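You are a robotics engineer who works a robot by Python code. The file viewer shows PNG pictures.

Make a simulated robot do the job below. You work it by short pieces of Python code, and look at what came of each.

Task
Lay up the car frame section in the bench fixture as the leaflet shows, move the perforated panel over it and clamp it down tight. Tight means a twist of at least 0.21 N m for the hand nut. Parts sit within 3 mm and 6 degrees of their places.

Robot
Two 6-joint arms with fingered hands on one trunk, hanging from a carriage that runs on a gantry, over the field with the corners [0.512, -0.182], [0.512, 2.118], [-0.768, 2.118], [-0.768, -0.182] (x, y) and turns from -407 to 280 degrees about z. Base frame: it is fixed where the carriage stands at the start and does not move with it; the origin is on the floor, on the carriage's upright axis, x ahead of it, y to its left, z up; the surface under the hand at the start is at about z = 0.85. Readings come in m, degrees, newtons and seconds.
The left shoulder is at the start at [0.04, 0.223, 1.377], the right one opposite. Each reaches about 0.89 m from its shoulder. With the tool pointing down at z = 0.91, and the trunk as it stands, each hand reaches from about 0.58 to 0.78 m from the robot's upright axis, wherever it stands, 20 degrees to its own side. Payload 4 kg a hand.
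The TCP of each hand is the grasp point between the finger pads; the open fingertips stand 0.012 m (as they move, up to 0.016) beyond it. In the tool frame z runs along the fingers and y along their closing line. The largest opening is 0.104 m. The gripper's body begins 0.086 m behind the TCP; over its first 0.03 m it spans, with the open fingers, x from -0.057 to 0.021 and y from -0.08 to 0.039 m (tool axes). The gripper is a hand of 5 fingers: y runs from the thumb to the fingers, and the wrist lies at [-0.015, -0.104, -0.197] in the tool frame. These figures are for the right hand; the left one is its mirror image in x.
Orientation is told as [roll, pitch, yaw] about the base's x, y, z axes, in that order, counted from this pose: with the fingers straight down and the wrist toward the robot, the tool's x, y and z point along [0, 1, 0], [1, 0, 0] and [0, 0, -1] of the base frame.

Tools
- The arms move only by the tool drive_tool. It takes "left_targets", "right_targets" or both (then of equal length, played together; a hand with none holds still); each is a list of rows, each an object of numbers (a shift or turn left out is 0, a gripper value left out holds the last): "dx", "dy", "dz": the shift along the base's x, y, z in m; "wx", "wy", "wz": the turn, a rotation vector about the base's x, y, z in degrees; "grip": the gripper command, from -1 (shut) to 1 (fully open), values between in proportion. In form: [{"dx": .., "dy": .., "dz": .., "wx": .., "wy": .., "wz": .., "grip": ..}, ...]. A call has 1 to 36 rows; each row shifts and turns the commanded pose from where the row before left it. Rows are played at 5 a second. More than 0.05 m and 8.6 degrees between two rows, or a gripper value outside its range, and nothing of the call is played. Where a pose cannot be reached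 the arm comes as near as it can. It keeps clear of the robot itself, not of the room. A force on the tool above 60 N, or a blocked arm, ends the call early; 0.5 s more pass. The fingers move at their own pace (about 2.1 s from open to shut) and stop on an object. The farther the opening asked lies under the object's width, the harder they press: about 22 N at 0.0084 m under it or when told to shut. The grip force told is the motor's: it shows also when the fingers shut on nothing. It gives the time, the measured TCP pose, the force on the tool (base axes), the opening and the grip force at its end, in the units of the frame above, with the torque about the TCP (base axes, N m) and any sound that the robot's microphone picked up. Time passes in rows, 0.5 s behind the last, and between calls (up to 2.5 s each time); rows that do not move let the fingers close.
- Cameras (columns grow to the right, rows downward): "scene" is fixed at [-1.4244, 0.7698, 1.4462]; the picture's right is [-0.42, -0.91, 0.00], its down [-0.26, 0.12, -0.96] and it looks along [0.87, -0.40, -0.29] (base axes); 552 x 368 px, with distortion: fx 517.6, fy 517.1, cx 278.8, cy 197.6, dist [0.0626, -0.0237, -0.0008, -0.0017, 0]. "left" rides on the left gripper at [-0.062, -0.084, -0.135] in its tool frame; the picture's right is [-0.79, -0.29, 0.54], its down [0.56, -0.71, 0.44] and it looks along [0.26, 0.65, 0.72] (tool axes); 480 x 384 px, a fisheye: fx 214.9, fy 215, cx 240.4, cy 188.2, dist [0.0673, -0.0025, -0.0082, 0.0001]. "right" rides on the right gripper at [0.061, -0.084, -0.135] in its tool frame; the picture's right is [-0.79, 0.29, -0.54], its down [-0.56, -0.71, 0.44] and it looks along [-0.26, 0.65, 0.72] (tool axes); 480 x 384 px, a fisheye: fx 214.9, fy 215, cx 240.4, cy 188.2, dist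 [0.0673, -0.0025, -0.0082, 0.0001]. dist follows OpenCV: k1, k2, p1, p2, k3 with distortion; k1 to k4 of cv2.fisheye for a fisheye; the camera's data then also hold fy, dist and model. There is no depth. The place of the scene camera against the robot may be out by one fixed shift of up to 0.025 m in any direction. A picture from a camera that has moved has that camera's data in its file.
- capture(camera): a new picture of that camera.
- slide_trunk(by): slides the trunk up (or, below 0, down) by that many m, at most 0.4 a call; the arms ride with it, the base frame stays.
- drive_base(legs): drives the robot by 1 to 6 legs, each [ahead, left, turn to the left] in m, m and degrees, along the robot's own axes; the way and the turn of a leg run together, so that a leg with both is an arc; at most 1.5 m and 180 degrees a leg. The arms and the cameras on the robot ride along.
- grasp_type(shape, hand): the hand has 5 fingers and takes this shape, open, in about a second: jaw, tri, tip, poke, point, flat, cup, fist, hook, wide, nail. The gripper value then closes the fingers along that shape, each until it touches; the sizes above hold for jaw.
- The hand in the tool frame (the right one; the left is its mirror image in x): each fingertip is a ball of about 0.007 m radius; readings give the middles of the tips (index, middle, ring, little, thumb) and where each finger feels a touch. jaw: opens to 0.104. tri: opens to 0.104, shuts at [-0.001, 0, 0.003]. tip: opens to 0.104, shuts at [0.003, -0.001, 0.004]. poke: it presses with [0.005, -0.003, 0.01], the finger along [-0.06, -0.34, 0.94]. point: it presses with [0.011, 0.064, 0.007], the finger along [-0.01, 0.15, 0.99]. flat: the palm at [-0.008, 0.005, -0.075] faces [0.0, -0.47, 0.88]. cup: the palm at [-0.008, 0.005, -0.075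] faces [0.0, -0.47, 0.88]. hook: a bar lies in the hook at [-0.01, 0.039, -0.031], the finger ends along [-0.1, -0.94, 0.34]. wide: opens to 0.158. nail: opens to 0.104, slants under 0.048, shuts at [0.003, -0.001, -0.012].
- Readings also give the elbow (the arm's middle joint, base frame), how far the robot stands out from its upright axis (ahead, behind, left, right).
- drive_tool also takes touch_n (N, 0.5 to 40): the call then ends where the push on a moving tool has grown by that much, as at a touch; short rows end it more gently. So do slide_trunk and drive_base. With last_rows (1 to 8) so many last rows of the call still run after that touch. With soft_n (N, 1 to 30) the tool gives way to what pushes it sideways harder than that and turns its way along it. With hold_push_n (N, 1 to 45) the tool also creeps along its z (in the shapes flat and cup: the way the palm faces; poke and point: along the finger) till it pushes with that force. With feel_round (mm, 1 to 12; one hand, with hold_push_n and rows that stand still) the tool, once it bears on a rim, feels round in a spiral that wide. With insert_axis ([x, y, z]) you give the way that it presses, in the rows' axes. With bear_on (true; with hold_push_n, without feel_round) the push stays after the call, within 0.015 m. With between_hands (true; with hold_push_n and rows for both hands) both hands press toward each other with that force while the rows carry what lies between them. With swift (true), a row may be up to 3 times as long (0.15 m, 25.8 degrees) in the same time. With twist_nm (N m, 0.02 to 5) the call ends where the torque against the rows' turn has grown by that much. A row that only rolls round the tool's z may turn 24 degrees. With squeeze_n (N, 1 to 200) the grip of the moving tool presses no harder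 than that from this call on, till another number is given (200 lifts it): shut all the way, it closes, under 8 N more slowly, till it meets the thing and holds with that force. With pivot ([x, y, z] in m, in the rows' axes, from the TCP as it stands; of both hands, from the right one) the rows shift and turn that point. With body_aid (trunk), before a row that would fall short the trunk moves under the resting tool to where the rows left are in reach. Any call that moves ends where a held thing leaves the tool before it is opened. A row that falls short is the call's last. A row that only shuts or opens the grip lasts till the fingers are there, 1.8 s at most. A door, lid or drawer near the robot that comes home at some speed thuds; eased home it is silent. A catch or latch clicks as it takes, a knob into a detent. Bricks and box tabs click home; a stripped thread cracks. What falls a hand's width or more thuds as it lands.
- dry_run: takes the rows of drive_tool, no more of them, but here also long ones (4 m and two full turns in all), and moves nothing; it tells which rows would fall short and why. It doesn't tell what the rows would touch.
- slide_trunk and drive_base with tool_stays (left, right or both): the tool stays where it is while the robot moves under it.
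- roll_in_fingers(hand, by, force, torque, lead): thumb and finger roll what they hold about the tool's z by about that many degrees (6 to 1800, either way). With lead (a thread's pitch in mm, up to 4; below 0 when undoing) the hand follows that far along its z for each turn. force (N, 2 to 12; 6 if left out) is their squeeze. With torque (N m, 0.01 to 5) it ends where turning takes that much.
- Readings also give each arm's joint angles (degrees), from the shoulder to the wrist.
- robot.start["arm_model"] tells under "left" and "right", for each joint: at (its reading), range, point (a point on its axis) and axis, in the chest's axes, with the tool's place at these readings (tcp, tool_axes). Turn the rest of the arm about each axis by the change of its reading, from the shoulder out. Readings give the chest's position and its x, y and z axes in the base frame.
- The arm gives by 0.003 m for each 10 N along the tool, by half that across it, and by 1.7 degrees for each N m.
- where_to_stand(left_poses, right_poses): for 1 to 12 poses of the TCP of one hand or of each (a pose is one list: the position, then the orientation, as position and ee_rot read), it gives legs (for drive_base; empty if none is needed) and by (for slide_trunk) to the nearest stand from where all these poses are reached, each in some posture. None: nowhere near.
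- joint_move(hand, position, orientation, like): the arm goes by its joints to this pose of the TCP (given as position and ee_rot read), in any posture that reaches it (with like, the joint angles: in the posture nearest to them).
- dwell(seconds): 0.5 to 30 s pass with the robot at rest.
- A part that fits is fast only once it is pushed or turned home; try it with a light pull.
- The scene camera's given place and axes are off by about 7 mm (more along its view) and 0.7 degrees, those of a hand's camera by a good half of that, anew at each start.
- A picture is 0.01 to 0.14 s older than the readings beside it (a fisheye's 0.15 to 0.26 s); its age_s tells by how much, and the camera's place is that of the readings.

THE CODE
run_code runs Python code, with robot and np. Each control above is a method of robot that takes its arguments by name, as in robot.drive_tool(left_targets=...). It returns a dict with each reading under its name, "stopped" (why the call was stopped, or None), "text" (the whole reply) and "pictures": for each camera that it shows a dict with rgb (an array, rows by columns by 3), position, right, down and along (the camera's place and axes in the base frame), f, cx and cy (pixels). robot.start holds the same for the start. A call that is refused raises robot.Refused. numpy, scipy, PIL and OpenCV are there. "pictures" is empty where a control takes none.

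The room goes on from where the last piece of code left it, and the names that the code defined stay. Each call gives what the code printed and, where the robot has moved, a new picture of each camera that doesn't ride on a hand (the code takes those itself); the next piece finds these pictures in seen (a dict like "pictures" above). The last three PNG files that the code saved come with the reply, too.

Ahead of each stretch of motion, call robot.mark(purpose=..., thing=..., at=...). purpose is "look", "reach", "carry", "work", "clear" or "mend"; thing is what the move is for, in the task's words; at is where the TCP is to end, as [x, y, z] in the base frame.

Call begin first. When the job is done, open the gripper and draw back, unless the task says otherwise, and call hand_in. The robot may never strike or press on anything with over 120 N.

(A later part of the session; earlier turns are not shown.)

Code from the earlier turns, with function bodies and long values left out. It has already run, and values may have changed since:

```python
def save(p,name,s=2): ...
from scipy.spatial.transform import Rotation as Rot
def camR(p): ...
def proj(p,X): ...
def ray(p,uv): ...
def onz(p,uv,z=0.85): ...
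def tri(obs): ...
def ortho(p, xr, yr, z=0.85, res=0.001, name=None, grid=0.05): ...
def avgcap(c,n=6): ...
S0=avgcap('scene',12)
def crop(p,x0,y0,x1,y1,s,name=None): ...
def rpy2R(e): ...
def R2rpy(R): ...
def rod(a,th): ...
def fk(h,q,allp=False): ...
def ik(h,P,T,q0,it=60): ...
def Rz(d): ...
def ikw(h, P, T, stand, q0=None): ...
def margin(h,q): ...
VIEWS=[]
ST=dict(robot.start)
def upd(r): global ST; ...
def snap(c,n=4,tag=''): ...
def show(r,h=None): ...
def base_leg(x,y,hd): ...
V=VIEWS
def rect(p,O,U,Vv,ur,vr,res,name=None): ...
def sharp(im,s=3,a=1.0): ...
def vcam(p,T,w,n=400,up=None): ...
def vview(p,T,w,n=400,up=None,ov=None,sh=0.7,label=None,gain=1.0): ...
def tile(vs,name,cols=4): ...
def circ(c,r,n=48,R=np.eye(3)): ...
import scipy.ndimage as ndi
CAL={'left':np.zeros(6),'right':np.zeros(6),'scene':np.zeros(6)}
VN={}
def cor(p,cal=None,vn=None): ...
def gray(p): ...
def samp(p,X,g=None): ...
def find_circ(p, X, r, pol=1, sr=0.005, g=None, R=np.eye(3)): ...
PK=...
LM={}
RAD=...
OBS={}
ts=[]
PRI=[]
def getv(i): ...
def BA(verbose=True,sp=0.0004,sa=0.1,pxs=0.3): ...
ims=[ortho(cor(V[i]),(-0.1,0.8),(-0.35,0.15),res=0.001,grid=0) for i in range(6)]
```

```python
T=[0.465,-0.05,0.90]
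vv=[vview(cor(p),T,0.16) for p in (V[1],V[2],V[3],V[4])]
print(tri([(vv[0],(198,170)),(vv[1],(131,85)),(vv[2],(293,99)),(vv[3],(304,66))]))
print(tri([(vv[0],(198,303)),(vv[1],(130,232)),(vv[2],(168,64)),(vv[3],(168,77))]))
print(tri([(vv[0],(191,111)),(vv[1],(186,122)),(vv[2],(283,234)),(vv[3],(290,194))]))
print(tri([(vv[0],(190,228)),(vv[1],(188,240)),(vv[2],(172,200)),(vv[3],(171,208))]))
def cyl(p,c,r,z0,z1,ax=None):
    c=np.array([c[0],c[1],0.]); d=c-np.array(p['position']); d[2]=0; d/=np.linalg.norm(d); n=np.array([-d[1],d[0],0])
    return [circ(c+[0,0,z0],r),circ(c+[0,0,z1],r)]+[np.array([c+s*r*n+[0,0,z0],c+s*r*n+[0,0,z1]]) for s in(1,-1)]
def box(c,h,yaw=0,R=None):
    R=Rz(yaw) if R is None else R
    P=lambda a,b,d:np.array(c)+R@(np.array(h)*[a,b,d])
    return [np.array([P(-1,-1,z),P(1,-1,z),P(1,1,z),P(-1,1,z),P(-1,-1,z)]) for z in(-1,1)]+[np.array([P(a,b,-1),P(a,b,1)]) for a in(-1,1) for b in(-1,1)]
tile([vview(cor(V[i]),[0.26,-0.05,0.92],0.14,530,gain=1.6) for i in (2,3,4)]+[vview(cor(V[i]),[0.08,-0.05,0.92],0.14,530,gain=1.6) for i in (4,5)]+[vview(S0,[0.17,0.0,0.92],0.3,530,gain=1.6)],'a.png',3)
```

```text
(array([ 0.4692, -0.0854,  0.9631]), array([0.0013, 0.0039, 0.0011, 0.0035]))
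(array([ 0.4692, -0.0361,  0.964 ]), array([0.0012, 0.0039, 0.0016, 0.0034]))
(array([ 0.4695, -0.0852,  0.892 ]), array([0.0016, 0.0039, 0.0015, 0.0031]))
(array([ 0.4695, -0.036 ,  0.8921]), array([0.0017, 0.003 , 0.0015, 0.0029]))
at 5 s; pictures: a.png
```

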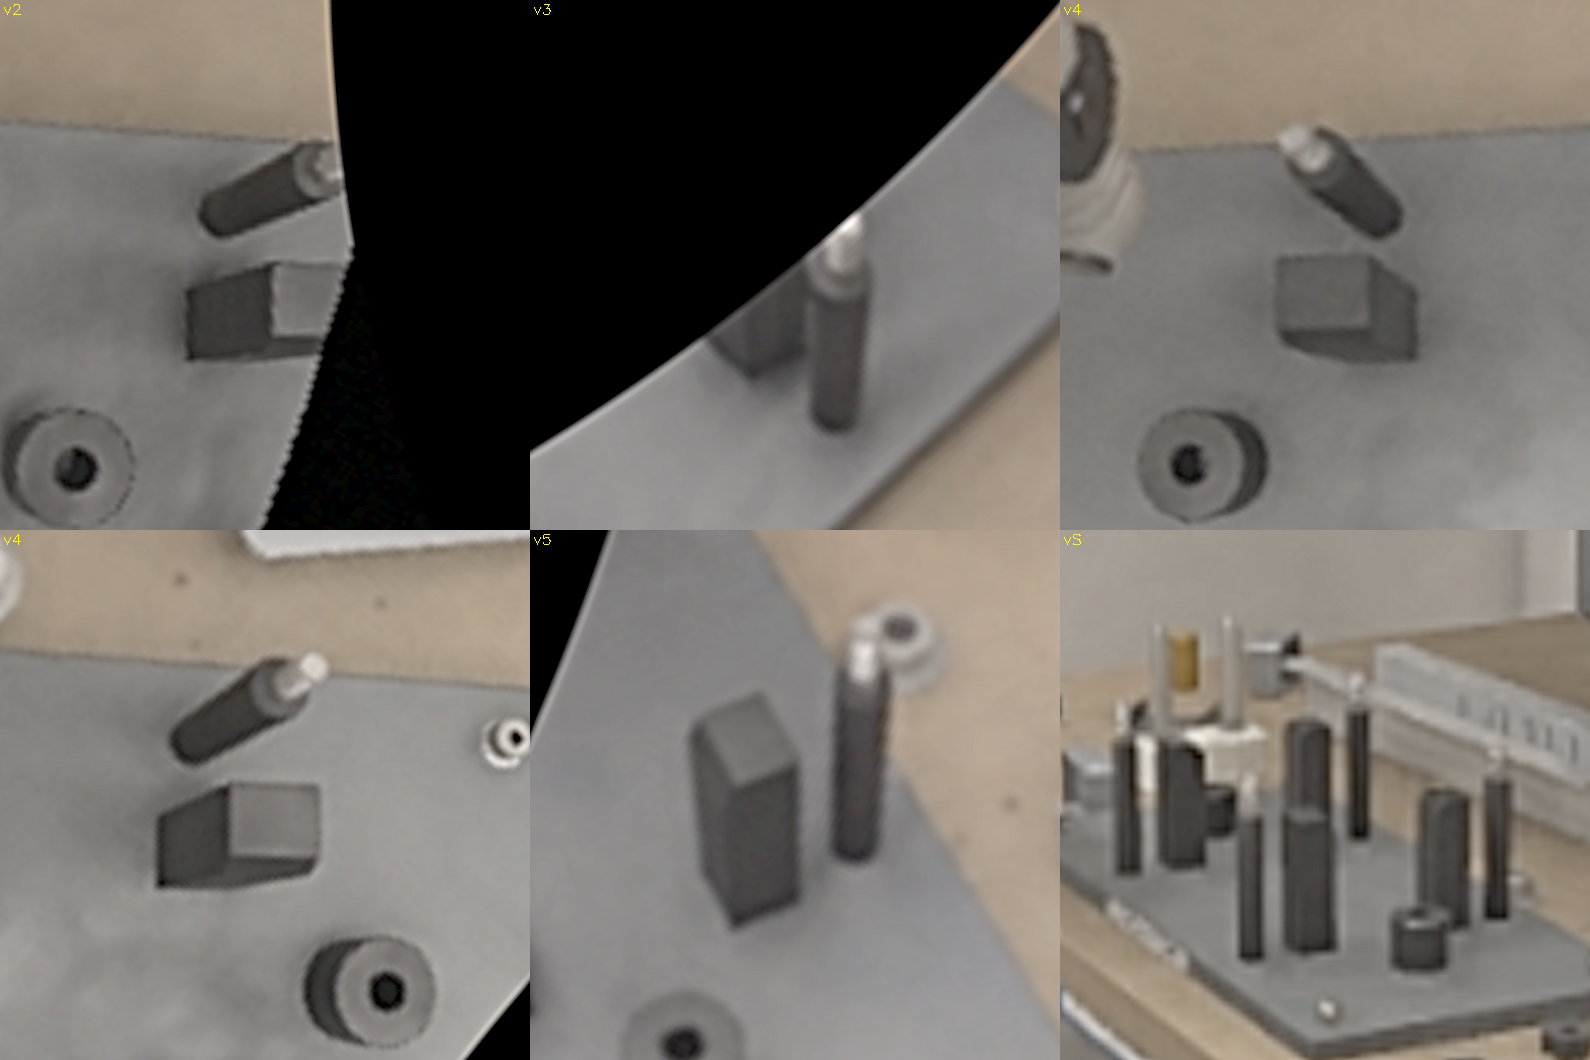

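```python
def topix(p,v,uv):  # pixel of virtual view -> pixel in p (same pose as used for the view)
    return proj(p,v['position']+ray(v,uv)[0])
vv=[vview(p,T,0.16) for p in (V[1],V[2],V[3],V[4])]
for nm,pk in dict(pinAt=[(198,170),(131,85),(293,99),(304,66)],pinBt=[(198,303),(130,232),(168,64),(168,77)],pinAc=[(191,111),(186,122),(283,234),(290,194)],pinBc=[(190,228),(188,240),(172,200),(171,208)]).items():
    X,e=tri([(cor(V[i+1]),topix(V[i+1],vv[i],pk[i])) for i in range(4)]); print(nm,X,e*1000); LM[nm]=X
w=[vview(cor(V[i]),[0.26,-0.05,0.92],0.14,530) for i in (2,3,4)]+[vview(cor(V[i]),[0.08,-0.05,0.92],0.14,530) for i in (4,5)]
print('block L top',tri([(w[0],(273,336)),(w[2],(217,328))]),tri([(w[0],(273,264)),(w[2],(217,258))]))
print('block R top',tri([(w[3],(230,326)),(w[4],(162,200))]),tri([(w[3],(318,326)),(w[4],(212,253))]),tri([(w[3],(318,256)),(w[4],(268,228))]))
print('block R foot',tri([(w[3],(230,358)),(w[4],(204,396))]))
print('stud tip',tri([(w[3],(314,137)),(w[4],(335,98))]),'shoulder',tri([(w[3],(281,158)),(w[4],(332,140))]))
print('studL shoulder',tri([(w[0],(322,168)),(w[1],(311,268)),(w[2],(258,160))]))
```

```text
pinAt [ 0.4688 -0.0858  0.9591] [0.3288 1.1807 0.383  0.9024]
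pinBt [ 0.4688 -0.0361  0.9598] [0.7092 1.6363 0.3175 0.9769]
pinAc [ 0.4688 -0.0858  0.8871] [0.0928 0.5006 0.4293 0.7756]
pinBc [ 0.4688 -0.0362  0.8871] [0.9523 0.3676 0.691  0.7342]
block L top (array([ 0.2664, -0.0306,  0.9439]), array([0.0008, 0.0008])) (array([ 0.2664, -0.048 ,  0.9441]), array([0.0006, 0.0006]))
block R top (array([ 0.0963, -0.0302,  0.9414]), array([0.0014, 0.0014])) (array([ 0.0744, -0.0325,  0.9447]), array([0.0005, 0.0005])) (array([ 0.0747, -0.0488,  0.9454]), array([0.0004, 0.0004]))
block R foot (array([ 0.0748, -0.0283,  0.8725]), array([0.0003, 0.0003]))
stud tip (array([ 0.0859, -0.072 ,  0.9722]), array([0.0004, 0.0004])) shoulder (array([ 0.0871, -0.0717,  0.9535]), array([0.0004, 0.0004]))
studL shoulder (array([ 0.2552, -0.0712,  0.9493]), array([0.0004, 0.0003, 0.0006]))
at 5 s; pictures: none, as the robot has not moved
```

```python
print('wall',onz(S0,[(300/3,1098/3),(600/3,1020/3),(930/3,942/3)],0.0))
def score(h,poses,stand,verbose=False):
    ms=[]
    for (x,y,z,yaws) in poses:
        best=-99;bq=None
        for yw in np.atleast_1d(yaws):
            q,e=ikw(h,[x,y,z],rpy2R([0,0,yw]),stand)
            m=min(margin(h,q),abs(q[5])-10,q[3]-20) if e<1e-3 else -e*1000
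            if m>best: best=m;bq=(yw,q.round(0))
        ms.append(best)
        if verbose: print((x,y,z),round(best,1),bq)
    return min(ms)
PL=[(0.469,-0.036,0.94,-60),(0.305,0.003,1.03,-120),(0.035,0.003,1.03,-130),(0.035,0.003,0.94,-130),(0.387,-0.225,0.89,-86),(0.17,0.003,1.02,-90),(0.17,0.003,0.94,-90),
(0.588,-0.094,0.86,-132),(0.655,0,0.86,-45),(0.035,0.003,0.95,-90),(0.035,0.003,0.95,-180),(0.305,0.003,0.95,-180),(0.688,-0.146,0.88,-80),(0.432,0.09,0.88,-90),(0.41,0.03,0.88,-90),(0.66,0.075,0.88,-81),(0.665,-0.2,0.88,-133),(0.21,0,0.94,-180),(0.13,0,0.94,-180)]
import time;t=time.time()
res=[]
for hd in (-100,-115,-130):
  for x in (0.05,0.15,0.25,0.35):
    for y in (0.38,0.45,0.52):
      for cz in (1.3775,1.45):
        res.append((score('left',PL,[x,y,hd,cz]),x,y,hd,cz))
res.sort(reverse=True);print(res[:8],time.time()-t)
score('left',PL,res[0][1:],True)
```

```text
wall [[ 0.8319  0.635   0.    ]
 [ 0.8426  0.1563  0.    ]
 [ 0.8364 -0.4706  0.    ]]
[(np.float64(-32.328040414066024), 0.35, 0.52, -130, 1.45), (-99, 0.35, 0.52, -100, 1.45), (-99, 0.35, 0.52, -100, 1.3775), (-99, 0.35, 0.52, -115, 1.45), (-99, 0.35, 0.52, -115, 1.3775), (-99, 0.35, 0.52, -130, 1.3775), (-99, 0.35, 0.45, -100, 1.45), (-99, 0.35, 0.45, -100, 1.3775)] 41.93083167076111
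(0.469, -0.036, 0.94) 33.2 (np.int64(-60), array([-14.,  17.,   0., 106., -20., -82.,  77.]))
(0.305, 0.003, 1.03) 20.4 (np.int64(-120), array([ -6.,   3.,   0., 124.,  -4., -81.,  10.]))
(0.035, 0.003, 1.03) -27.6 (np.int64(-130), array([ 22., -23.,   0.,  82., -27., -68.,   4.]))
(0.035, 0.003, 0.94) 1.6 (np.int64(-130), array([ 21., -21.,   0.,  68., -26., -53.,  10.]))
(0.387, -0.225, 0.89) 38.1 (np.int64(-86), array([ 19.,  18.,   0.,  58.,  -9., -50.,  46.]))
(0.17, 0.003, 1.02) -9.9 (np.int64(-90), array([ 10., -23.,   0.,  95., -47., -75.,  38.]))
(0.17, 0.003, 0.94) 3.1 (np.int64(-90), array([  7., -20.,   0.,  83., -46., -64.,  48.]))
(0.588, -0.094, 0.86) 13.8 (np.int64(-132), array([-26.,  50.,   0.,  84.,  64., -24., -16.]))
(0.655, 0, 0.86) 30.7 (np.int64(-45), array([-35.,  35.,   0.,  95.,  -9., -65., 109.]))
(0.035, 0.003, 0.95) -32.3 (np.int64(-90), array([ 26., -23.,   0.,  54., -56., -63.,  65.]))
(0.035, 0.003, 0.95) 11.4 (np.int64(-180), array([ 28., -12.,   0.,  68.,  17., -71., -49.]))
(0.305, 0.003, 0.95) 36.2 (np.int64(-180), array([ -4.,  23.,   0., 108.,  49., -75., -43.]))
(0.688, -0.146, 0.88) 21.1 (np.int64(-80), array([-25.,  49.,   0.,  74.,  13., -31.,  68.]))
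(0.432, 0.09, 0.88) 24.3 (np.int64(-90), array([-32.,   1.,   0., 110., -29., -52.,  54.]))
(0.41, 0.03, 0.88) 28.3 (np.int64(-90), array([-22.,   5.,   0., 104., -24., -56.,  52.]))
(0.66, 0.075, 0.88) 6.3 (np.int64(-81), array([-60.,  43.,   0., 102., -29., -37., 111.]))
(0.665, -0.2, 0.88) 21.6 (np.int64(-133), array([  6.,  52.,   0.,  42.,  95., -44., -64.]))
(0.21, 0, 0.94) 29.5 (np.int64(-180), array([  8.,   6.,   0.,  97.,  34., -80., -48.]))
(0.13, 0, 0.94) 19.7 (np.int64(-180), array([ 17.,  -3.,   0.,  85.,  25., -78., -50.]))
at 5 s; pictures: none, as the robot has not moved
```

```python
from scipy.optimize import minimize
def mk_score(h,poses):
    cache={}
    def f(s,verbose=False):
        ms=[]
        for j,(x,y,z,yw) in enumerate(poses):
            q,e=ikw(h,[x,y,z],rpy2R([0,0,yw]),s,cache.get(j))
            if e<1e-3 and q[5]<0: cache[j]=q
            m=min(margin(h,q),-q[5]-10,q[3]-20) if e<1e-3 else -e*300
            ms.append(m)
            if verbose: print((x,y,z,yw),round(m,1),q.round(0))
        ms=np.array(ms); return -(-3*np.log(np.exp(-ms/3).sum()))
    return f
def opt_stand(h,poses,s0,free=(0,1,2,3),n=120):
    f=mk_score(h,poses); sc=np.array([.05,.05,8,.04]); s0=np.array(s0,float); fr=list(free)
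    def g(u):
        s=s0.copy(); s[fr]+=u*sc[fr]; return f(s)+0.05*np.sum(u**2)+1000*max(0,s[0]-0.5)
    r=minimize(g,np.zeros(len(fr)),method='Nelder-Mead',options=dict(maxfev=n,initial_simplex=np.vstack([np.zeros(len(fr)),np.eye(len(fr))])))
    s=s0.copy(); s[fr]+=r.x*sc[fr]; print('stand',s); f(s,True); return s
PL2=[(0.469,-0.036,0.94,-60),(0.305,0.003,1.03,-110),(0.035,0.003,1.03,-120),(0.035,0.003,0.94,-120),(0.387,-0.225,0.89,-86),(0.17,0.003,1.02,-90),(0.17,0.003,0.94,-90)]
s1=opt_stand('left',PL2,[0.05,0.5,-105,1.3775],free=(0,1,2))
s2=opt_stand('left',PL,[0.25,0.48,-130,1.42])
```

```text
stand [   0.3657    0.6423 -142.6522    1.3775]
(0.469, -0.036, 0.94, -60) 31.4 [-25.  57.   0. 108.  15. -84. 105.]
(0.305, 0.003, 1.03, -110) 21.9 [ -8.  48.   0. 122.  18. -82.  55.]
(0.035, 0.003, 1.03, -120) 22.7 [ 35.  -0.   0.  80. -14. -80.  21.]
(0.035, 0.003, 0.94, -120) 22.7 [ 31.  -0.   0.  69. -15. -66.  25.]
(0.387, -0.225, 0.89, -86) 23.3 [ 28.  36.   0.  43.   8. -49.  42.]
(0.17, 0.003, 1.02, -90) 21.5 [ 22.   6.   0.  96. -22. -93.  45.]
(0.17, 0.003, 0.94, -90) 28.6 [ 17.   6.   0.  88. -23. -81.  51.]
stand [   0.4156    0.639  -126.954     1.3345]
(0.469, -0.036, 0.94, -60) 20.9 [ 17.  14.   0.  94. -20. -94.  60.]
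(0.305, 0.003, 1.03, -120) 20.1 [ 27.   2.   0. 105.  -2. -95.   6.]
(0.035, 0.003, 1.03, -130) 4.1 [ 55. -19.   0.  48. -17. -68.  10.]
(0.035, 0.003, 0.94, -130) 5.6 [ 53. -17.   0.  35. -19. -53.  14.]
(0.387, -0.225, 0.89, -86) -4.8 [ 64.  14.   0.   2. -19. -35.  42.]
(0.17, 0.003, 1.02, -90) 4.9 [ 40. -18.   0.  72. -39. -84.  39.]
(0.17, 0.003, 0.94, -90) 6.4 [ 35. -17.   0.  64. -40. -74.  46.]
(0.588, -0.094, 0.86, -132) 41.0 [  4.  48.   0.  79.  58. -51. -17.]
(0.655, 0, 0.86, -45) 29.4 [-10.  38.   0.  98.   0. -86.  90.]
(0.035, 0.003, 0.95, -90) -1.8 [ 75. -21.   0.   2. -47. -51.  83.]
(0.035, 0.003, 0.95, -180) -6.1 [ 70.  -9.   0.  13.  25. -58. -53.]
(0.305, 0.003, 0.95, -180) 22.3 [ 28.  17.   0.  89.  45. -93. -46.]
(0.688, -0.146, 0.88, -80) 44.4 [  8.  46.   0.  71.  22. -54.  42.]
(0.432, 0.09, 0.88, -90) 25.6 [ -5.   3.   0. 113. -20. -78.  37.]
(0.41, 0.03, 0.88, -90) 28.5 [  5.   6.   0. 102. -17. -77.  37.]
(0.66, 0.075, 0.88, -81) -7.5 [-52.  71.   0. 117.   2. -53. 107.]
(0.665, -0.2, 0.88, -133) -10.7 [ 56.  44.   0.   9.  59. -58. -68.]
(0.21, 0, 0.94, -180) 27.2 [ 38.   4.   0.  73.  33. -88. -49.]
(0.13, 0, 0.94, -180) 19.9 [ 48.  -3.   0.  55.  26. -79. -51.]
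at 5 s; pictures: none, as the robot has not moved
```

```python
def wpts(h,q,s):
    p,t,pts,axs=fk(h,q,True); return pts@Rz(s[2]).T+[s[0],s[1],s[3]]
def mk_score(h,poses):
    cache={}
    def f(s,verbose=False):
        ms=[]
        for j,(x,y,z,yw) in enumerate(poses):
            q,e=ikw(h,[x,y,z],rpy2R([0,0,yw]),s,cache.get(j))
            if e<1e-3 and q[5]<0 and q[3]>10: cache[j]=q
            W=wpts(h,q,s); wall=(0.835-W[:,0].max()-0.09)*300
            m=min(margin(h,q),-q[5]-10,q[3]-20,wall+10) if e<1e-3 else -20-e*300
            ms.append(m)
            if verbose: print((x,y,z,yw),round(m,1),q.round(0),'elbow',W[2].round(2))
        ms=np.array(ms); return -(-3*np.log(np.exp(-ms/3).sum()))
    return f
s2=opt_stand('left',PL,[0.37,0.56,-138,1.3775],n=200)
```

```text
stand [   0.36      0.4954 -138.1909    1.5024]
(0.469, -0.036, 0.94, -60) 39.4 [-25.  19.   0. 103. -21. -76.  92.] elbow [0.64 0.29 1.19]
(0.305, 0.003, 1.03, -120) 21.4 [-19.   8.   0. 123.  -7. -69.  24.] elbow [0.57 0.32 1.17]
(0.035, 0.003, 1.03, -130) 3.7 [ 15. -19.   0.  84. -26. -63.  11.] elbow [0.32 0.31 1.2 ]
(0.035, 0.003, 0.94, -130) 7.3 [ 15. -16.   0.  67. -27. -48.  19.] elbow [0.33 0.29 1.19]
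(0.387, -0.225, 0.89, -86) 33.9 [  8.  23.   0.  58.  -9. -44.  59.] elbow [0.51 0.15 1.19]
(0.17, 0.003, 1.02, -90) 5.1 [  2. -18.   0.  95. -45. -72.  49.] elbow [0.38 0.35 1.18]
(0.17, 0.003, 0.94, -90) 8.8 [  2. -14.   0.  81. -46. -62.  60.] elbow [0.39 0.34 1.17]
(0.588, -0.094, 0.86, -132) 1.7 [-34.  46.   0.  78.  68. -12. -19.] elbow [0.73 0.19 1.29]
(0.655, 0, 0.86, -45) 17.1 [-41.  30.   0.  87. -15. -57. 120.] elbow [0.72 0.29 1.26]
(0.035, 0.003, 0.95, -90) 3.2 [ 21. -20.   0.  53. -56. -61.  74.] elbow [0.29 0.29 1.21]
(0.035, 0.003, 0.95, -180) 17.1 [ 21.  -6.   0.  71.  20. -64. -45.] elbow [0.34 0.23 1.19]
(0.305, 0.003, 0.95, -180) 36.8 [-16.  28.   0. 107.  49. -60. -40.] elbow [0.63 0.22 1.2 ]
(0.688, -0.146, 0.88, -80) 10.1 [-34.  45.   0.  65.  -4. -20.  91.] elbow [0.72 0.2  1.28]
(0.432, 0.09, 0.88, -90) 25.1 [-37.   2.   0. 100. -39. -44.  74.] elbow [0.62 0.42 1.21]
(0.41, 0.03, 0.88, -90) 29.8 [-29.   7.   0.  96. -31. -48.  70.] elbow [0.61 0.36 1.19]
(0.66, 0.075, 0.88, -81) 0.9 [-59.  31.   0.  89. -45. -31. 126.] elbow [0.78 0.33 1.33]
(0.665, -0.2, 0.88, -133) 6.7 [ -0.  52.   0.  27. 117. -42. -83.] elbow [0.64 0.08 1.29]
(0.21, 0, 0.94, -180) 35.1 [ -2.  12.   0.  97.  37. -67. -44.] elbow [0.51 0.24 1.17]
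(0.13, 0, 0.94, -180) 25.5 [  9.   3.   0.  86.  28. -68. -46.] elbow [0.43 0.24 1.17]
at 5 s; pictures: none, as the robot has not moved
```

```python
def pose(h): return np.array(ST[h+'_position'],float),rpy2R(ST[h+'_ee_rot'])
def stand(): 
    c=ST['chest position']; A=np.array(ST['chest axes']); return [c[0],c[1],np.degrees(np.arctan2(A[0][1],A[0][0])),c[2]]
def gval(w,mx=0.104): return float(np.clip(2*w/mx-1,-1,1))
GR={'left':1.0,'right':1.0}
def plan(h,wps,v=0.04,w=7.0,blend=0.03,ease=True,start=None):
    # wps: (pos, rpy or R or None, grip or None)
    p0,R0=pose(h) if start is None else start; P=[p0];Rs=[R0];G=[GR[h]]
    for wp in wps:
        p,e,g=(list(wp)+[None,None])[:3]
        P.append(P[-1] if p is None else np.array(p,float))
        Rs.append(Rs[-1] if e is None else (np.array(e) if np.ndim(e)==2 else rpy2R([0,0,e] if np.ndim(e)==0 else e))); G.append(G[-1] if g is None else g)
    pts=[];qs=[];gs=[]
    for i in range(len(P)-1):
        rv=Rot.from_matrix(Rs[i+1]@Rs[i].T).as_rotvec(); L=max(np.linalg.norm(P[i+1]-P[i])/v,np.degrees(np.linalg.norm(rv))/w,0.05); n=max(2,int(np.ceil(L*40)))
        for s in np.arange(n)/n:
            pts.append(P[i]+s*(P[i+1]-P[i])); qs.append((Rot.from_rotvec(rv*s)*Rot.from_matrix(Rs[i])).as_quat()); gs.append(G[i]+s*(G[i+1]-G[i]))
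    pts.append(P[-1]);qs.append(Rot.from_matrix(Rs[-1]).as_quat());gs.append(G[-1])
    pts=np.array(pts);qs=np.array(qs);gs=np.array(gs)
    for i in range(1,len(qs)):
        if qs[i]@qs[i-1]<0: qs[i]*=-1
    k=int(blend/v*40)
    if k>1 and len(wps)>1:
        sm=lambda a:ndi.uniform_filter1d(np.concatenate([np.repeat(a[:1],2*k,0),a,np.repeat(a[-1:],2*k,0)]),2*k+1,axis=0)
        pts,qs,gs=sm(pts),sm(qs),sm(gs)
    ro=Rot.from_quat(qs)
    ds=np.maximum(np.linalg.norm(np.diff(pts,axis=0),axis=1)/v,np.degrees((ro[1:]*ro[:-1].inv()).magnitude())/w)+1e-9; S=np.r_[0,np.cumsum(ds)]; T=S[-1]
    n=max(1,int(np.ceil(T+(1.2 if ease and T>1 else 0)-1e-6))); wt=np.ones(n)
    if ease and n>=3: wt[0]=0.5; wt[-1]=0.35
    if ease and n>=6: wt[-2]=0.75
    u=np.cumsum(wt)/wt.sum()*T
    out=[]
    for s in u:
        out.append((np.array([np.interp(s,S,pts[:,j]) for j in range(3)]),Rot.from_quat([np.interp(s,S,qs[:,j]) for j in range(4)]).as_matrix(),float(np.interp(s,S,gs))))
    return out,(p0,R0)
def torows(out,st,grip=True):
    p,R=st; rows=[]
    for (p1,R1,g) in out:
        d=p1-p; w=np.degrees(Rot.from_matrix(R1@R.T).as_rotvec())
        row=dict(dx=float(d[0]),dy=float(d[1]),dz=float(d[2]),wx=float(w[0]),wy=float(w[1]),wz=float(w[2]))
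        if grip: row['grip']=float(np.clip(g,-1,1))
        rows.append(row); p,R=p1,R1
    return rows
def check(h,out):
    s=stand(); q=np.array(ST[h+'_joint angles']); mm=99;em=0;ex=-9;ez=9;w5=99
    for p,R,g in out:
        q,e=ikw(h,p,R,s,q); mm=min(mm,margin(h,q)); em=max(em,e); W=wpts(h,q,s); ex=max(ex,W[:,0].max()); ez=min(ez,W[2,2]); w5=min(w5,abs(q[5]))
    print('check: rows',len(out),'margin %.0f err %.4f maxx %.2f elbow z %.2f wrist %.0f'%(mm,em,ex,ez,w5),q.round(0)); return em<0.002
def go(h,wps,v=0.04,w=7.0,blend=0.03,ease=True,still=0,dry=False,quiet=False,**kw):
    out,st=plan(h,wps,v,w,blend,ease); usegrip=any(len(wp)>2 and wp[2] is not None for wp in wps)
    rows=torows(out,st,usegrip)+[dict(dx=0)]*still
    ok=check(h,out)
    if dry: return out
    assert ok,'unreachable'
    r=upd(robot.drive_tool(**{h+'_targets':rows},**kw))
    if usegrip: GR[h]=out[-1][2]
    if not quiet: show(r,h)
    return r
def grip(h,g,n=1,**kw):
    r=upd(robot.drive_tool(**{h+'_targets':[dict(grip=float(g))]+[dict(dx=0)]*(n-1)},**kw)); GR[h]=g; show(r,h); print('tips',np.array(r[h+'_fingertips']).round(4).tolist()); return r
def shape(h,s):
    r=upd(robot.grasp_type(shape=s,hand=h)); GR[h]=1.0; print('tips',np.array(r[h+'_fingertips']).round(4).tolist()); return r
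robot.mark(purpose='reach',thing='first locating pin',at=[0.469,-0.036,0.94])
shape('left','tri')
r=go('left',[([0.469,-0.036,1.0],-60,gval(0.036))])
print(np.array(r['left_fingertips']))
a=snap('left',tag='above pinB'); save(a,'l.png')
```

```text
tips [[-0.0112, 0.0578, 0.0032], [0.0103, 0.0598, 0.0038], [0.0264, -0.0074, -0.0512], [0.0424, -0.0102, -0.0554], [0.0002, -0.0594, 0.0018]]
check: rows 8 margin 10 err 0.0000 maxx 0.45 elbow z 1.07 wrist 84 [ 19.  13.   0.  97.  -5. -84.  30.]
stopped: None; time_s: 8.3; robot x, y, heading: [0.0765, 0.5301, -91.0]; chest position: [0.0788, 0.5298, 1.3774]; left_position: [0.4678, -0.0357, 1.0014]; left_ee_rot: [0.0, -0.3, -60.0]; left_force: [-0.6, 0.0, 0.5]; left_wrist_torque: [-0.01, 0.03, 0.02]; left_finger_gap: 0.0377; left_grip_force: 0.0; left_joint angles: [18.5, 13.5, 0.0, 97.8, -5.2, -83.8, 29.6]
  + left joints allow a turn about the tool's z of [130.0, -90.0]
[[-0.0085  0.0237  0.004 ]
 [ 0.0104  0.0267  0.004 ]
 [ 0.0257 -0.0073 -0.0545]
 [ 0.0423 -0.01   -0.062 ]
 [ 0.0003 -0.0256  0.0032]]
at 8 s; pictures: scene, l.png
```

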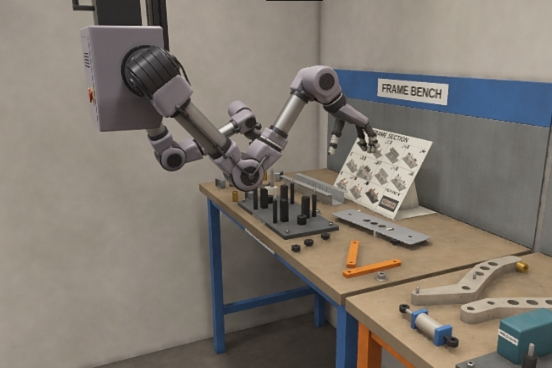

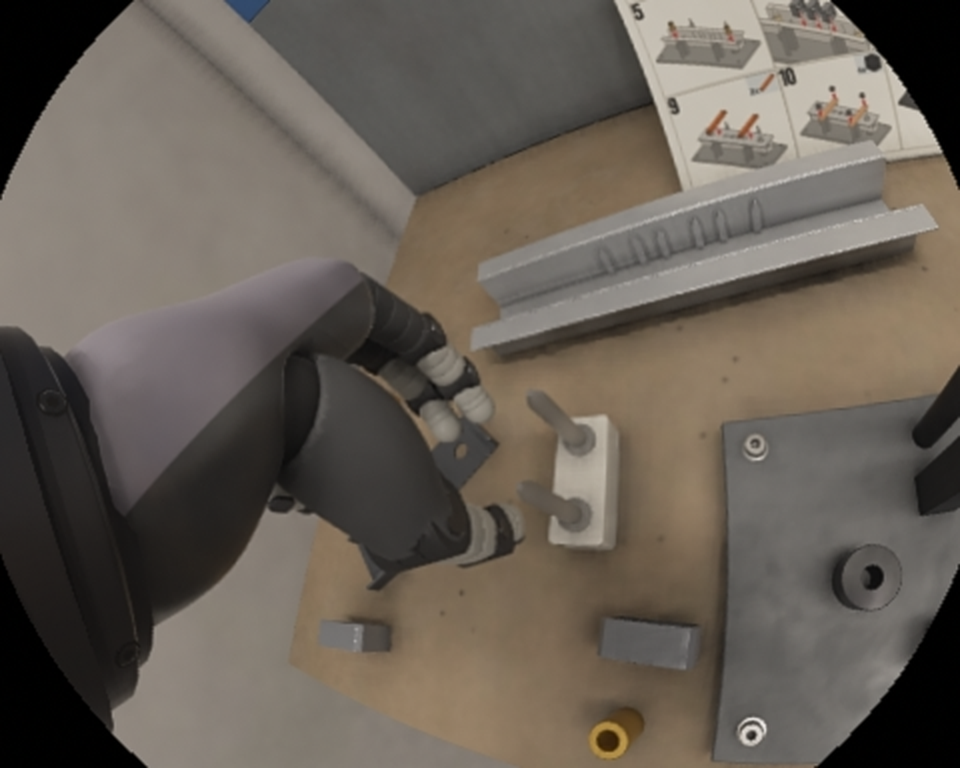

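```python
def addobs(i,keys,name='a.png',sr=0.004,minS=0.3):
    p=cor(getv(i)); g=gray(p); ts=[]
    for k in keys:
        uv=proj(p,LM[k])
        if not(8<uv[0]<p['rgb'].shape[1]-8 and 8<uv[1]<p['rgb'].shape[0]-8): print(k,'out'); continue
        if p['cam']!='scene' and np.hypot(uv[0]-240,uv[1]-190)>238: print(k,'out'); continue
        Xc,s=find_circ(p,LM[k],*RAD[k],sr=sr,g=g)
        if s>minS: OBS[(k,i)]=proj(p,Xc)
        ts.append(vview(p,LM[k],0.04,200,ov=[circ(Xc,RAD[k][0])],label='%s %s %.2f'%(k,i,s),gain=1.3))
    if name and ts: tile(ts,name,min(8,len(ts)))
    return ts
ZB=0.851
def addlm(k,i,uv,z,r,pol,views):
    LM[k]=onz(cor(V[i]),np.array(uv)/2-0.25,z); RAD[k]=(r,pol); ts=[]
    for j in views: ts+=addobs(j,[k],None)
    return ts
ts=addobs(6,['bossL','scrFL','slvB','brA'],None)
ts+=addlm('scrNL',6,(751,735),0.8796,0.003,1,[2,6])
ts+=addlm('sp1',6,(461,593),ZB,0.0018,1,[0,1,4,6])
ts+=addlm('sp2',6,(443,613),ZB,0.0018,1,[0,1,6])
ts+=addlm('sp3',6,(735,359),ZB,0.0018,1,[1,2,3,6])
ts+=addlm('sp4',6,(725,380),ZB,0.0018,1,[1,2,3,6])
ts+=addlm('sp5',6,(661,538),ZB,0.0018,1,[2,4,6])
ts+=addlm('sp6',6,(924,268),ZB,0.0018,1,[3,4,5,6])
tile(ts,'a.png',8)
```

```text
sp1 out
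at 8 s; pictures: a.png
```

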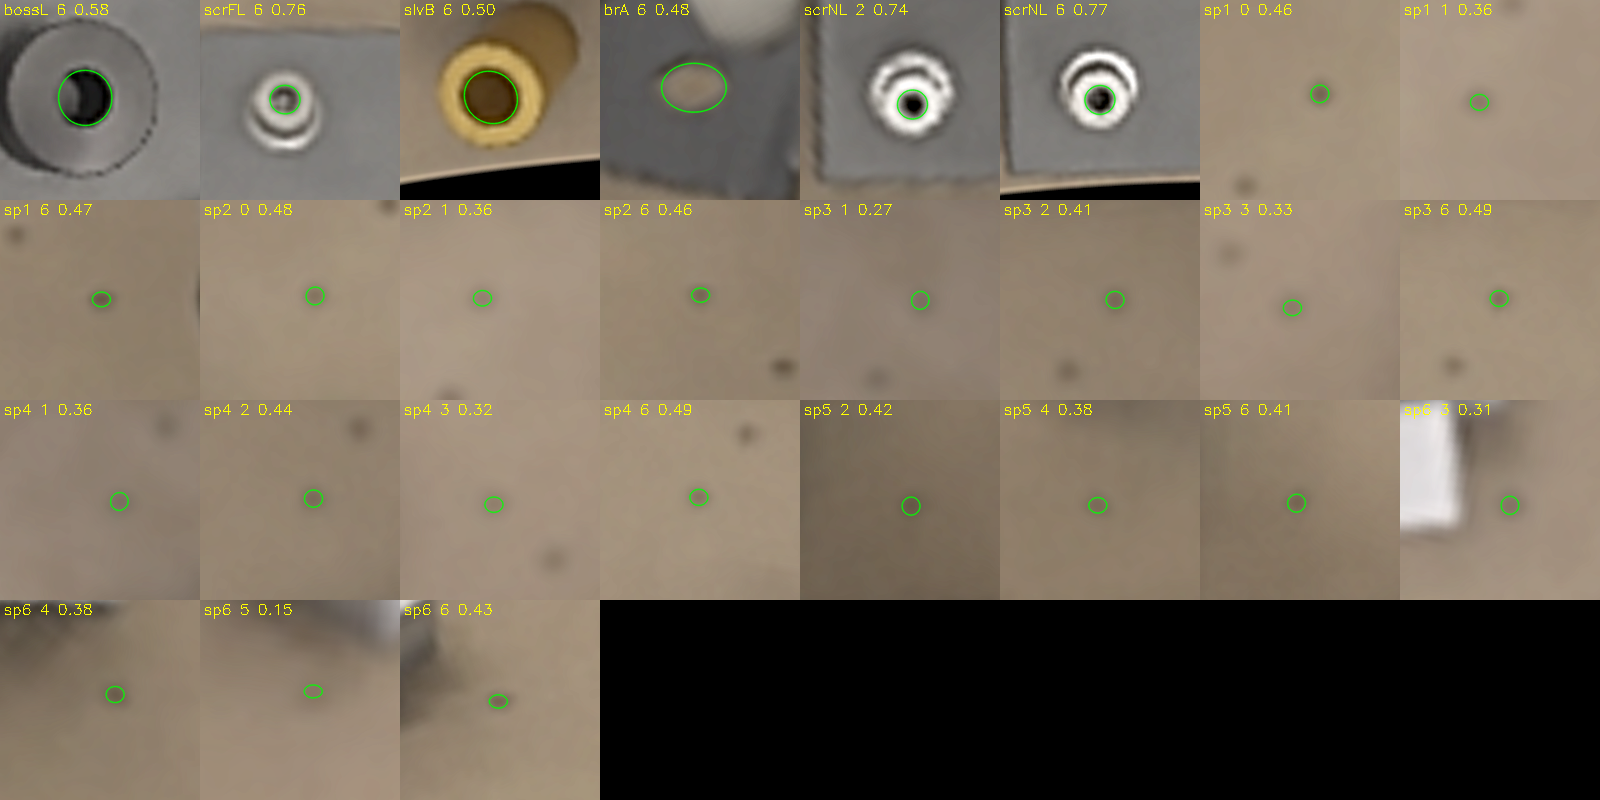

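```python
PRI.append(lambda L:[(L[k][2]-L['sp1'][2])/0.0003 for k in L if k.startswith('sp') and k!='sp1']+[(L['scrNL'][2]-L['scrFL'][2])/0.0002,(L['brA'][2]-L['sp1'][2]-0.0015)/0.001])
BA()
def ball(p,c,r):
    a=np.array(c)-p['position'];a/=np.linalg.norm(a); u=np.cross(a,[0.3,0.5,0.1]);u/=np.linalg.norm(u); return circ(c,r,32,np.array([u,np.cross(a,u),a]).T)
def tipsw(p):
    n=VN.get(p['id'],np.zeros(6)); return p['tcp']+n[:3]+p['tips']@(Rot.from_rotvec(n[3:]).as_matrix()@rpy2R(p['rot'])).T
for nm,pk in dict(pinAt=[(198,170),(131,85),(293,99),(304,66)],pinBt=[(198,303),(130,232),(168,64),(168,77)],pinAc=[(191,111),(186,122),(283,234),(290,194)],pinBc=[(190,228),(188,240),(172,200),(171,208)]).items():
    X,e=tri([(cor(V[i+1]),topix(V[i+1],vv[i],pk[i])) for i in range(4)]); print(nm,X,e*1000); LM[nm]=X
p=cor(V[6])
ov=[(ball(p,t,0.007),(255,0,0)) for t in tipsw(p)]
for k in 'AB': ov+=cyl(p,LM['pin%sc'%k],0.005,LM['pin%sc'%k][2],LM['pin%st'%k][2])+[circ(LM['pin%sc'%k],0.01)]
tile([vview(p,[0.47,-0.05,0.96],0.14,800,ov=ov,gain=1.3),vview(p,[0.47,-0.05,0.96],0.14,800,gain=1.3)],'a.png',2)
```

```text
left [ 2.66  0.07 -1.91  0.31  0.4  -0.04] sd [1.33 1.48 1.43 0.15 0.15 0.15]
right [ 4.44  2.23  2.77  0.04  0.01 -0.08] sd [2.19 1.85 1.78 0.2  0.19 0.17]
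scene [0. 0. 0. 0. 0. 0.] sd [15.  15.  15.   0.6  0.6  0.6]
v 0 [-0.17  0.43  0.08  0.08  0.05 -0.05] n 6 rms 0.24 []
v 1 [ 0.17  0.04 -0.05 -0.01 -0.06 -0.04] n 7 rms 0.13 []
v 2 [ 0.33 -0.74 -0.   -0.19 -0.09  0.04] n 9 rms 0.12 []
v 3 [ 0.02 -0.2   0.21 -0.02 -0.06  0.  ] n 8 rms 0.16 []
v 4 [ 0.55  0.11 -0.02  0.03 -0.14  0.04] n 11 rms 0.21 []
v 5 [ 0.    0.3  -0.16  0.11  0.01  0.06] n 4 rms 0.22 []
v 6 [-0.9   0.07 -0.06 -0.01  0.22 -0.07] n 11 rms 0.12 []
bossL [0.3049 0.0017 0.896 ] [0.9 1.  2.1] 3
bossR [0.0338 0.0011 0.896 ] [1.3 1.3 2.1] 2
scrFL [ 0.3602 -0.0784  0.8775] [1.1 1.3 2.1] 3
scrFR [-0.0209 -0.0792  0.8775] [1.6 1.7 2.1] 2
brA [ 0.5899 -0.0968  0.8522] [1.7 1.6 2.1] 6
brB [ 0.6577 -0.0043  0.8522] [1.7 1.5 2.1] 3
slvA [ 0.6902 -0.1495  0.8914] [2.1 1.9 2.1] 4
slvB [0.4331 0.0891 0.8914] [0.9 0.8 2.1] 3
chL [ 0.5231 -0.2202  0.8545] [1.8 1.9 2.6] 2
panL [ 0.0332 -0.1882  0.8743] [1.7 1.9 2.3] 3
panR [-0.2338 -0.2362  0.8731] [2.8 2.9 2.8] 2
colA [ 0.1516 -0.1236  0.8673] [1.3 1.5 2.6] 2
scrNL [0.36   0.0815 0.8775] [0.7 0.8 2.1] 2
sp1 [0.5685 0.0201 0.8514] [1.4 1.2 2. ] 3
sp2 [0.5835 0.0387 0.8514] [1.4 1.2 2.1] 3
sp3 [ 0.3657 -0.1501  0.8513] [1.3 1.6 2.1] 3
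sp4 [ 0.3749 -0.1352  0.8514] [1.3 1.5 2.1] 4
sp5 [ 0.4222 -0.0281  0.8513] [1.1 1.1 2.1] 3
sp6 [ 0.2058 -0.2001  0.8513] [1.5 1.8 2.1] 3
pinAt [ 0.4697 -0.0885  0.9578] [0.2561 1.0573 0.4213 0.7302]
pinBt [ 0.4699 -0.0384  0.9583] [0.7639 1.5664 0.3387 0.9013]
pinAc [ 0.4699 -0.0886  0.8852] [0.1336 0.412  0.4256 0.71  ]
pinBc [ 0.47   -0.0386  0.885 ] [0.9827 0.594  0.7546 0.6694]
at 8 s; pictures: a.png
```

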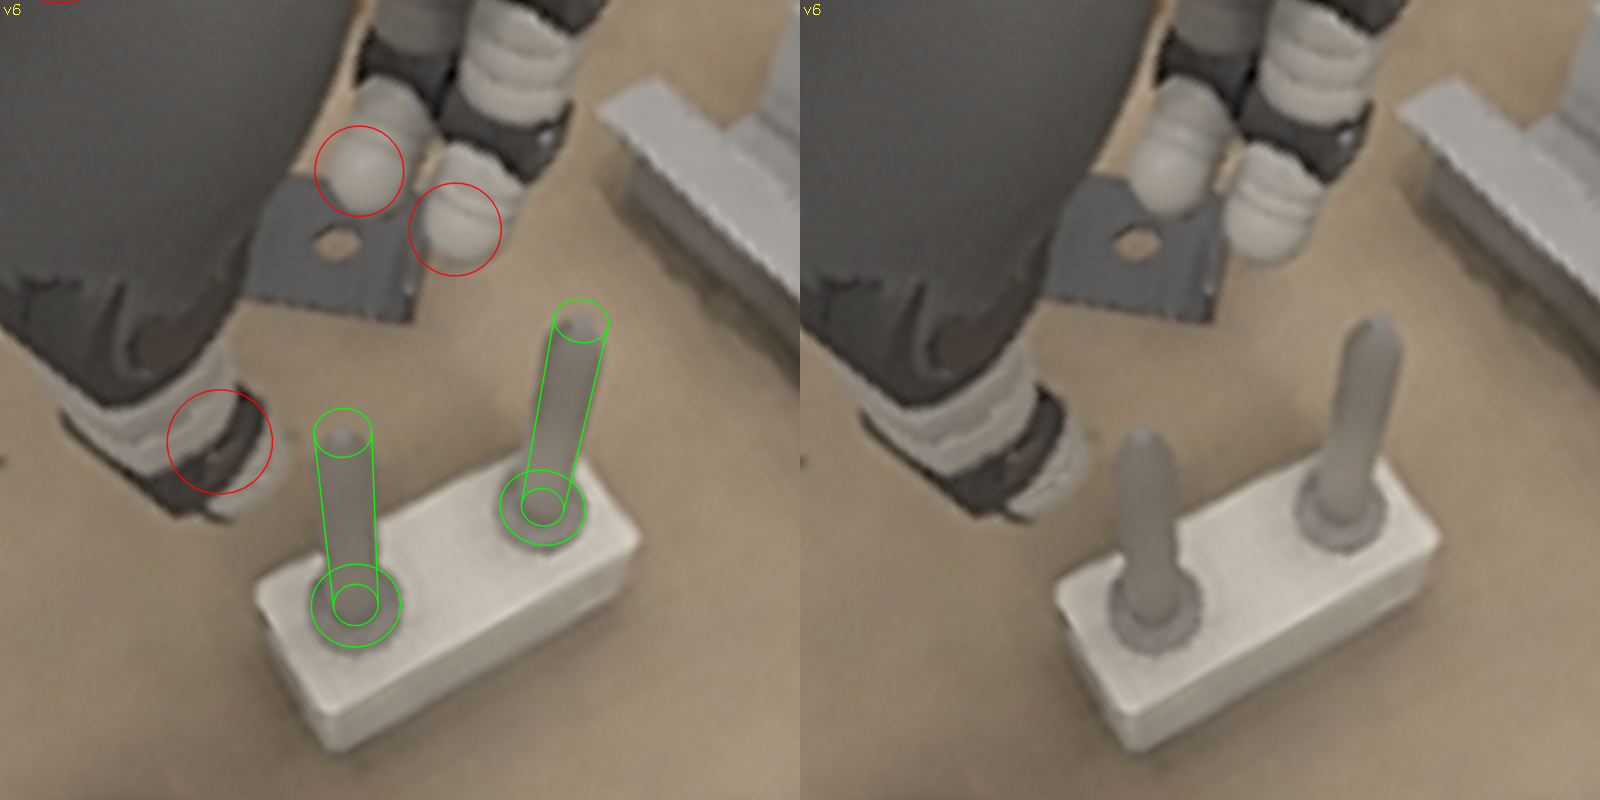

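```python
ts=[];TV={}
for i in (0,6,1,5):
    p=cor(V[i]); tw=tipsw(p)
    for j in (0,1,4):
        v=vview(p,tw[j],0.04,400,up=-p['down'],ov=[(ball(p,tw[j],0.007),(255,0,0)),(tw[j],(255,0,0))],label='v%d tip%d'%(i,j),gain=1.3); TV[(i,j)]=v; ts.append(v)
tile(ts,'a.png',3)
```

```text
at 8 s; pictures: a.png
```

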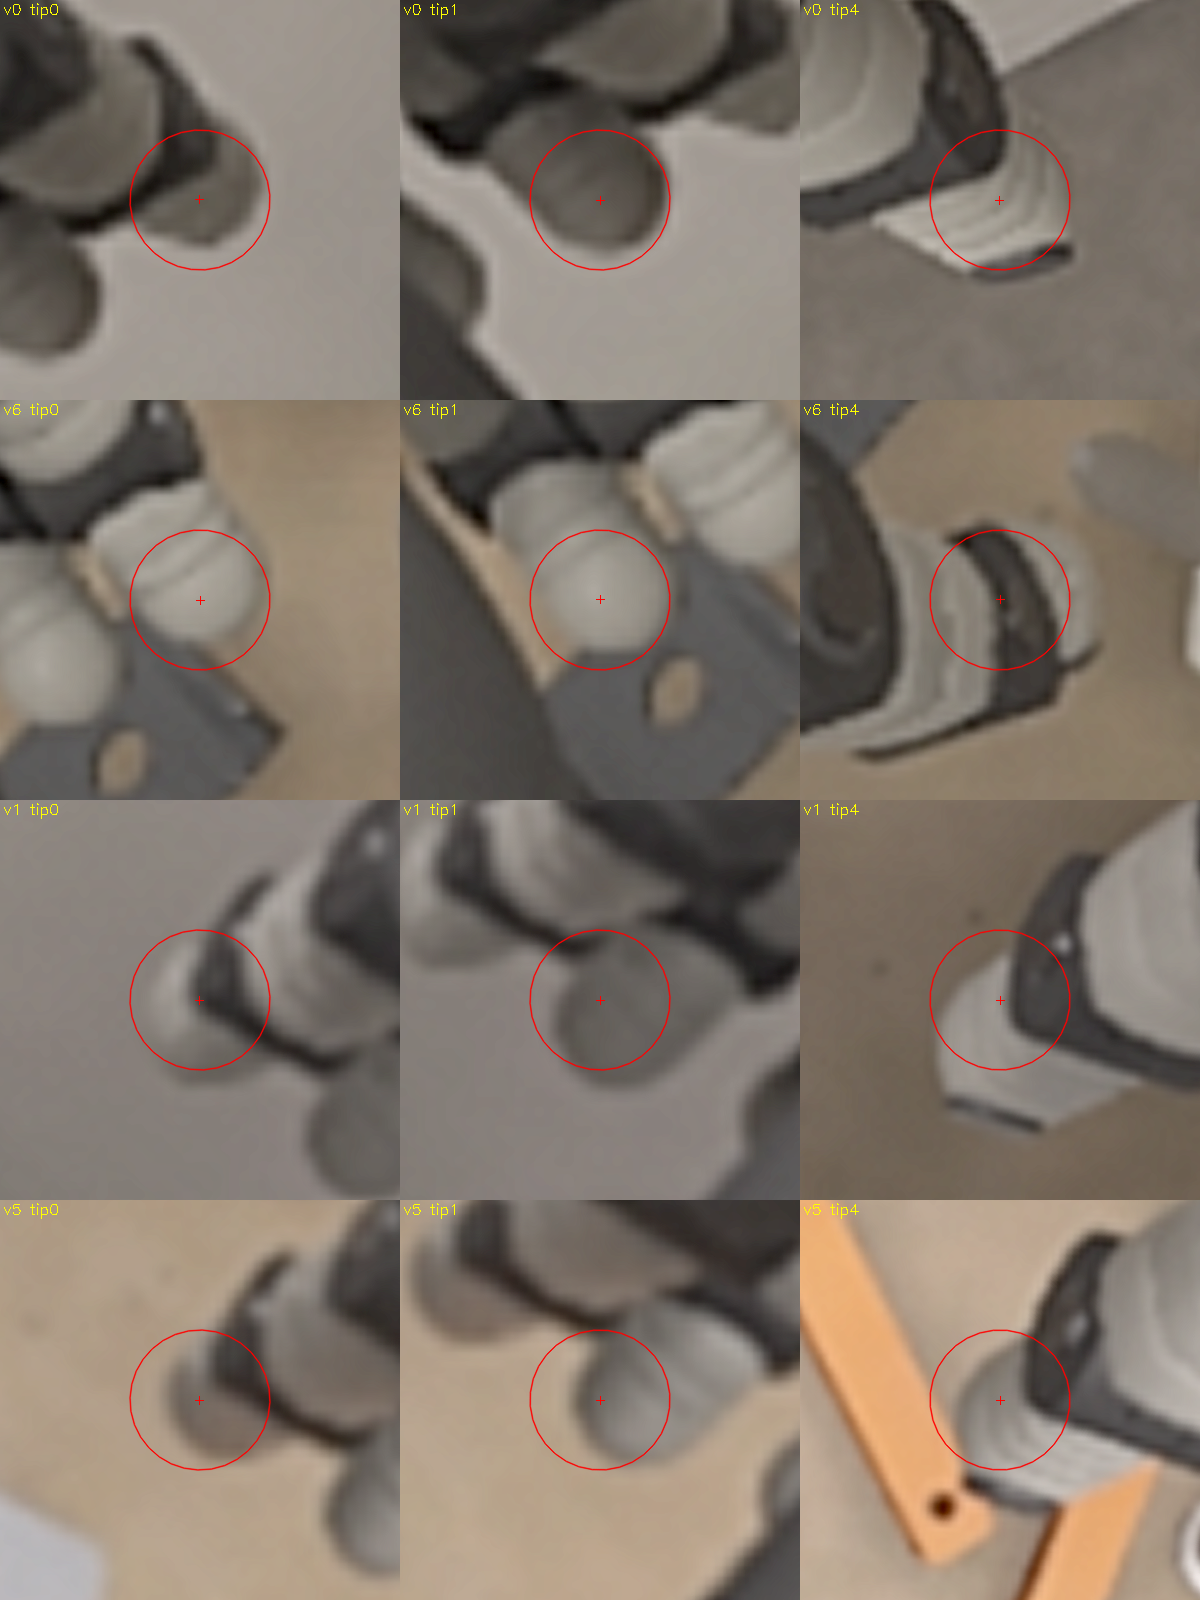

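```python
for p in V:
    R=rpy2R(p['rot']); print(p['id'],p['cam'],(R.T@(p['position']-p['tcp'])*1000).round(1),(camR(p)@R).round(4).ravel(),p['tips'][0])
r=robot.capture(camera='left'); print(r['text']); print(r.keys())
```

```text
0 left [ -60.7  -83.9 -136.5] [-0.7892 -0.2885  0.5421  0.5582 -0.7052  0.4373  0.2561  0.6478  0.7175] [-0.0112  0.0578  0.0032]
1 right [  60.5  -85.4 -135.9] [-0.7893  0.2903 -0.5409 -0.5585 -0.7053  0.4366 -0.2548  0.6468  0.7188] [0.0106 0.0578 0.0022]
2 left [ -60.2  -84.4 -136.4] [-0.7893 -0.2896  0.5414  0.5587 -0.7047  0.4375  0.2549  0.6478  0.7178] [-0.0112  0.0578  0.0032]
3 right [  60.2  -84.1 -136.3] [-0.7907  0.2863 -0.5412 -0.5559 -0.7062  0.4385 -0.2567  0.6476  0.7175] [0.0106 0.0578 0.0022]
4 left [ -61.9  -83.4 -137.1] [-0.7895 -0.2862  0.543   0.5571 -0.7055  0.4381  0.2576  0.6484  0.7164] [-0.0112  0.0578  0.0032]
5 right [  60.7  -83.3 -137. ] [-0.7892  0.2866 -0.5432 -0.5578 -0.7046  0.4385 -0.2571  0.6491  0.716 ] [0.0106 0.0578 0.0022]
6 left [ -61.1  -83.6 -135.4] [-0.7895 -0.2892  0.5414  0.558  -0.7054  0.4371  0.2555  0.6472  0.7183] [-0.0085  0.0237  0.004 ]
taken
dict_keys(['stopped', 'text', 'taken', 'pictures'])
at 8 s; pictures: none, as the robot has not moved
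```

```python
import io,contextlib
def orth(R):
    U,_,W=np.linalg.svd(R); return U@W
MT={}
for c in('left','right'):
    ps=[p for p in V if p['cam']==c]
    MT[c]=(np.mean([rpy2R(p['rot']).T@(p['position']-p['tcp']) for p in ps],0),orth(np.mean([rpy2R(p['rot']).T@camR(p).T for p in ps],0)))
t=(MT['left'][0]*[-1,1,1]+MT['right'][0])/2; print(t)
MT['left']=(t*[-1,1,1],MT['left'][1]); MT['right']=(t,MT['right'][1])
def setmix(p,al):
    if 'raw' not in p: p['raw']=(np.array(p['position']),orth(camR(p).T))
    R=rpy2R(p['rot']); t,Rc=MT[p['cam']]; p1=p['tcp']+R@t; R1=R@Rc; p0,R0=p['raw']
    p['position']=(1-al)*p0+al*p1; p['right'],p['down'],p['along']=orth((1-al)*R0+al*R1).T
for al in(0,0.5,1):
    for p in V: setmix(p,al)
    with contextlib.redirect_stdout(io.StringIO()): BA()
    print(al,'pos rms',np.sqrt(np.mean([VN[i][:3]**2 for i in range(7)]))*1000,'ang',np.degrees(np.sqrt(np.mean([VN[i][3:]**2 for i in range(7)]))),CAL['left']*1000,CAL['right']*1000,LM['bossL'])
```

```text
[ 0.0607 -0.084  -0.1364]
0 pos rms 0.3270480487827205 ang 0.08579122366503199 [ 2.6624  0.0676 -1.9077  5.4373  7.03   -0.7543] [ 4.4403  2.2263  2.7672  0.7259  0.2179 -1.4335] [0.3049 0.0017 0.896 ]
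0.5 pos rms 0.3146683536432088 ang 0.08011144953595972 [ 2.6934  0.3747 -1.8861  5.3939  6.2892 -0.2646] [ 3.5307  1.9512  2.6132  0.1841 -0.1825 -0.8756] [0.3053 0.0022 0.8965]
1 pos rms 0.3206375906644008 ang 0.08139656007818673 [ 2.7633  0.6794 -1.8842  5.3929  5.3933  0.2037] [ 2.6342  1.6685  2.4435 -0.3291 -0.502  -0.3418] [0.3058 0.0027 0.8969]
at 8 s; pictures: none, as the robot has not moved
```

```python
for p in V: setmix(p,0.5)
def toolcam(c,cal=None):
    t,Rc=MT[c]; p=dict(V[0] if c=='left' else V[1]); p['position']=t; p['right'],p['down'],p['along']=Rc.T; p['tcp']=np.zeros(3)
    return cor(p,cal,np.zeros(6))
TIPOBS=[]
for (i,j),uv in {(0,1):(203,190),(6,1):(206,193),(6,0):(200,184),(0,0):(200,186),(1,1):(217,230),(5,1):(235,203),(1,0):(212,225),(5,0):(228,198)}.items():
    v=TV[(i,j)]; 
    # recover the raw pixel with the pose that was used for the tile
    pass
```

```text
at 8 s; pictures: none, as the robot has not moved
```

```python
ts=[];TV={}
for i in (0,6,1,5):
    p=toolcam(V[i]['cam'],np.zeros(6)); p['rgb']=V[i]['rgb']
    for j in (0,1):
        t=V[i]['tips'][j]
        v=vview(p,t,0.04,400,up=-p['down'],ov=[(ball(p,t,0.006),(255,0,0)),(t,(255,0,0))],label='v%d tip%d'%(i,j),gain=1.3); TV[(i,j)]=(p,v); ts.append(v)
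tile(ts,'a.png',4)
```

```text
at 8 s; pictures: a.png
```

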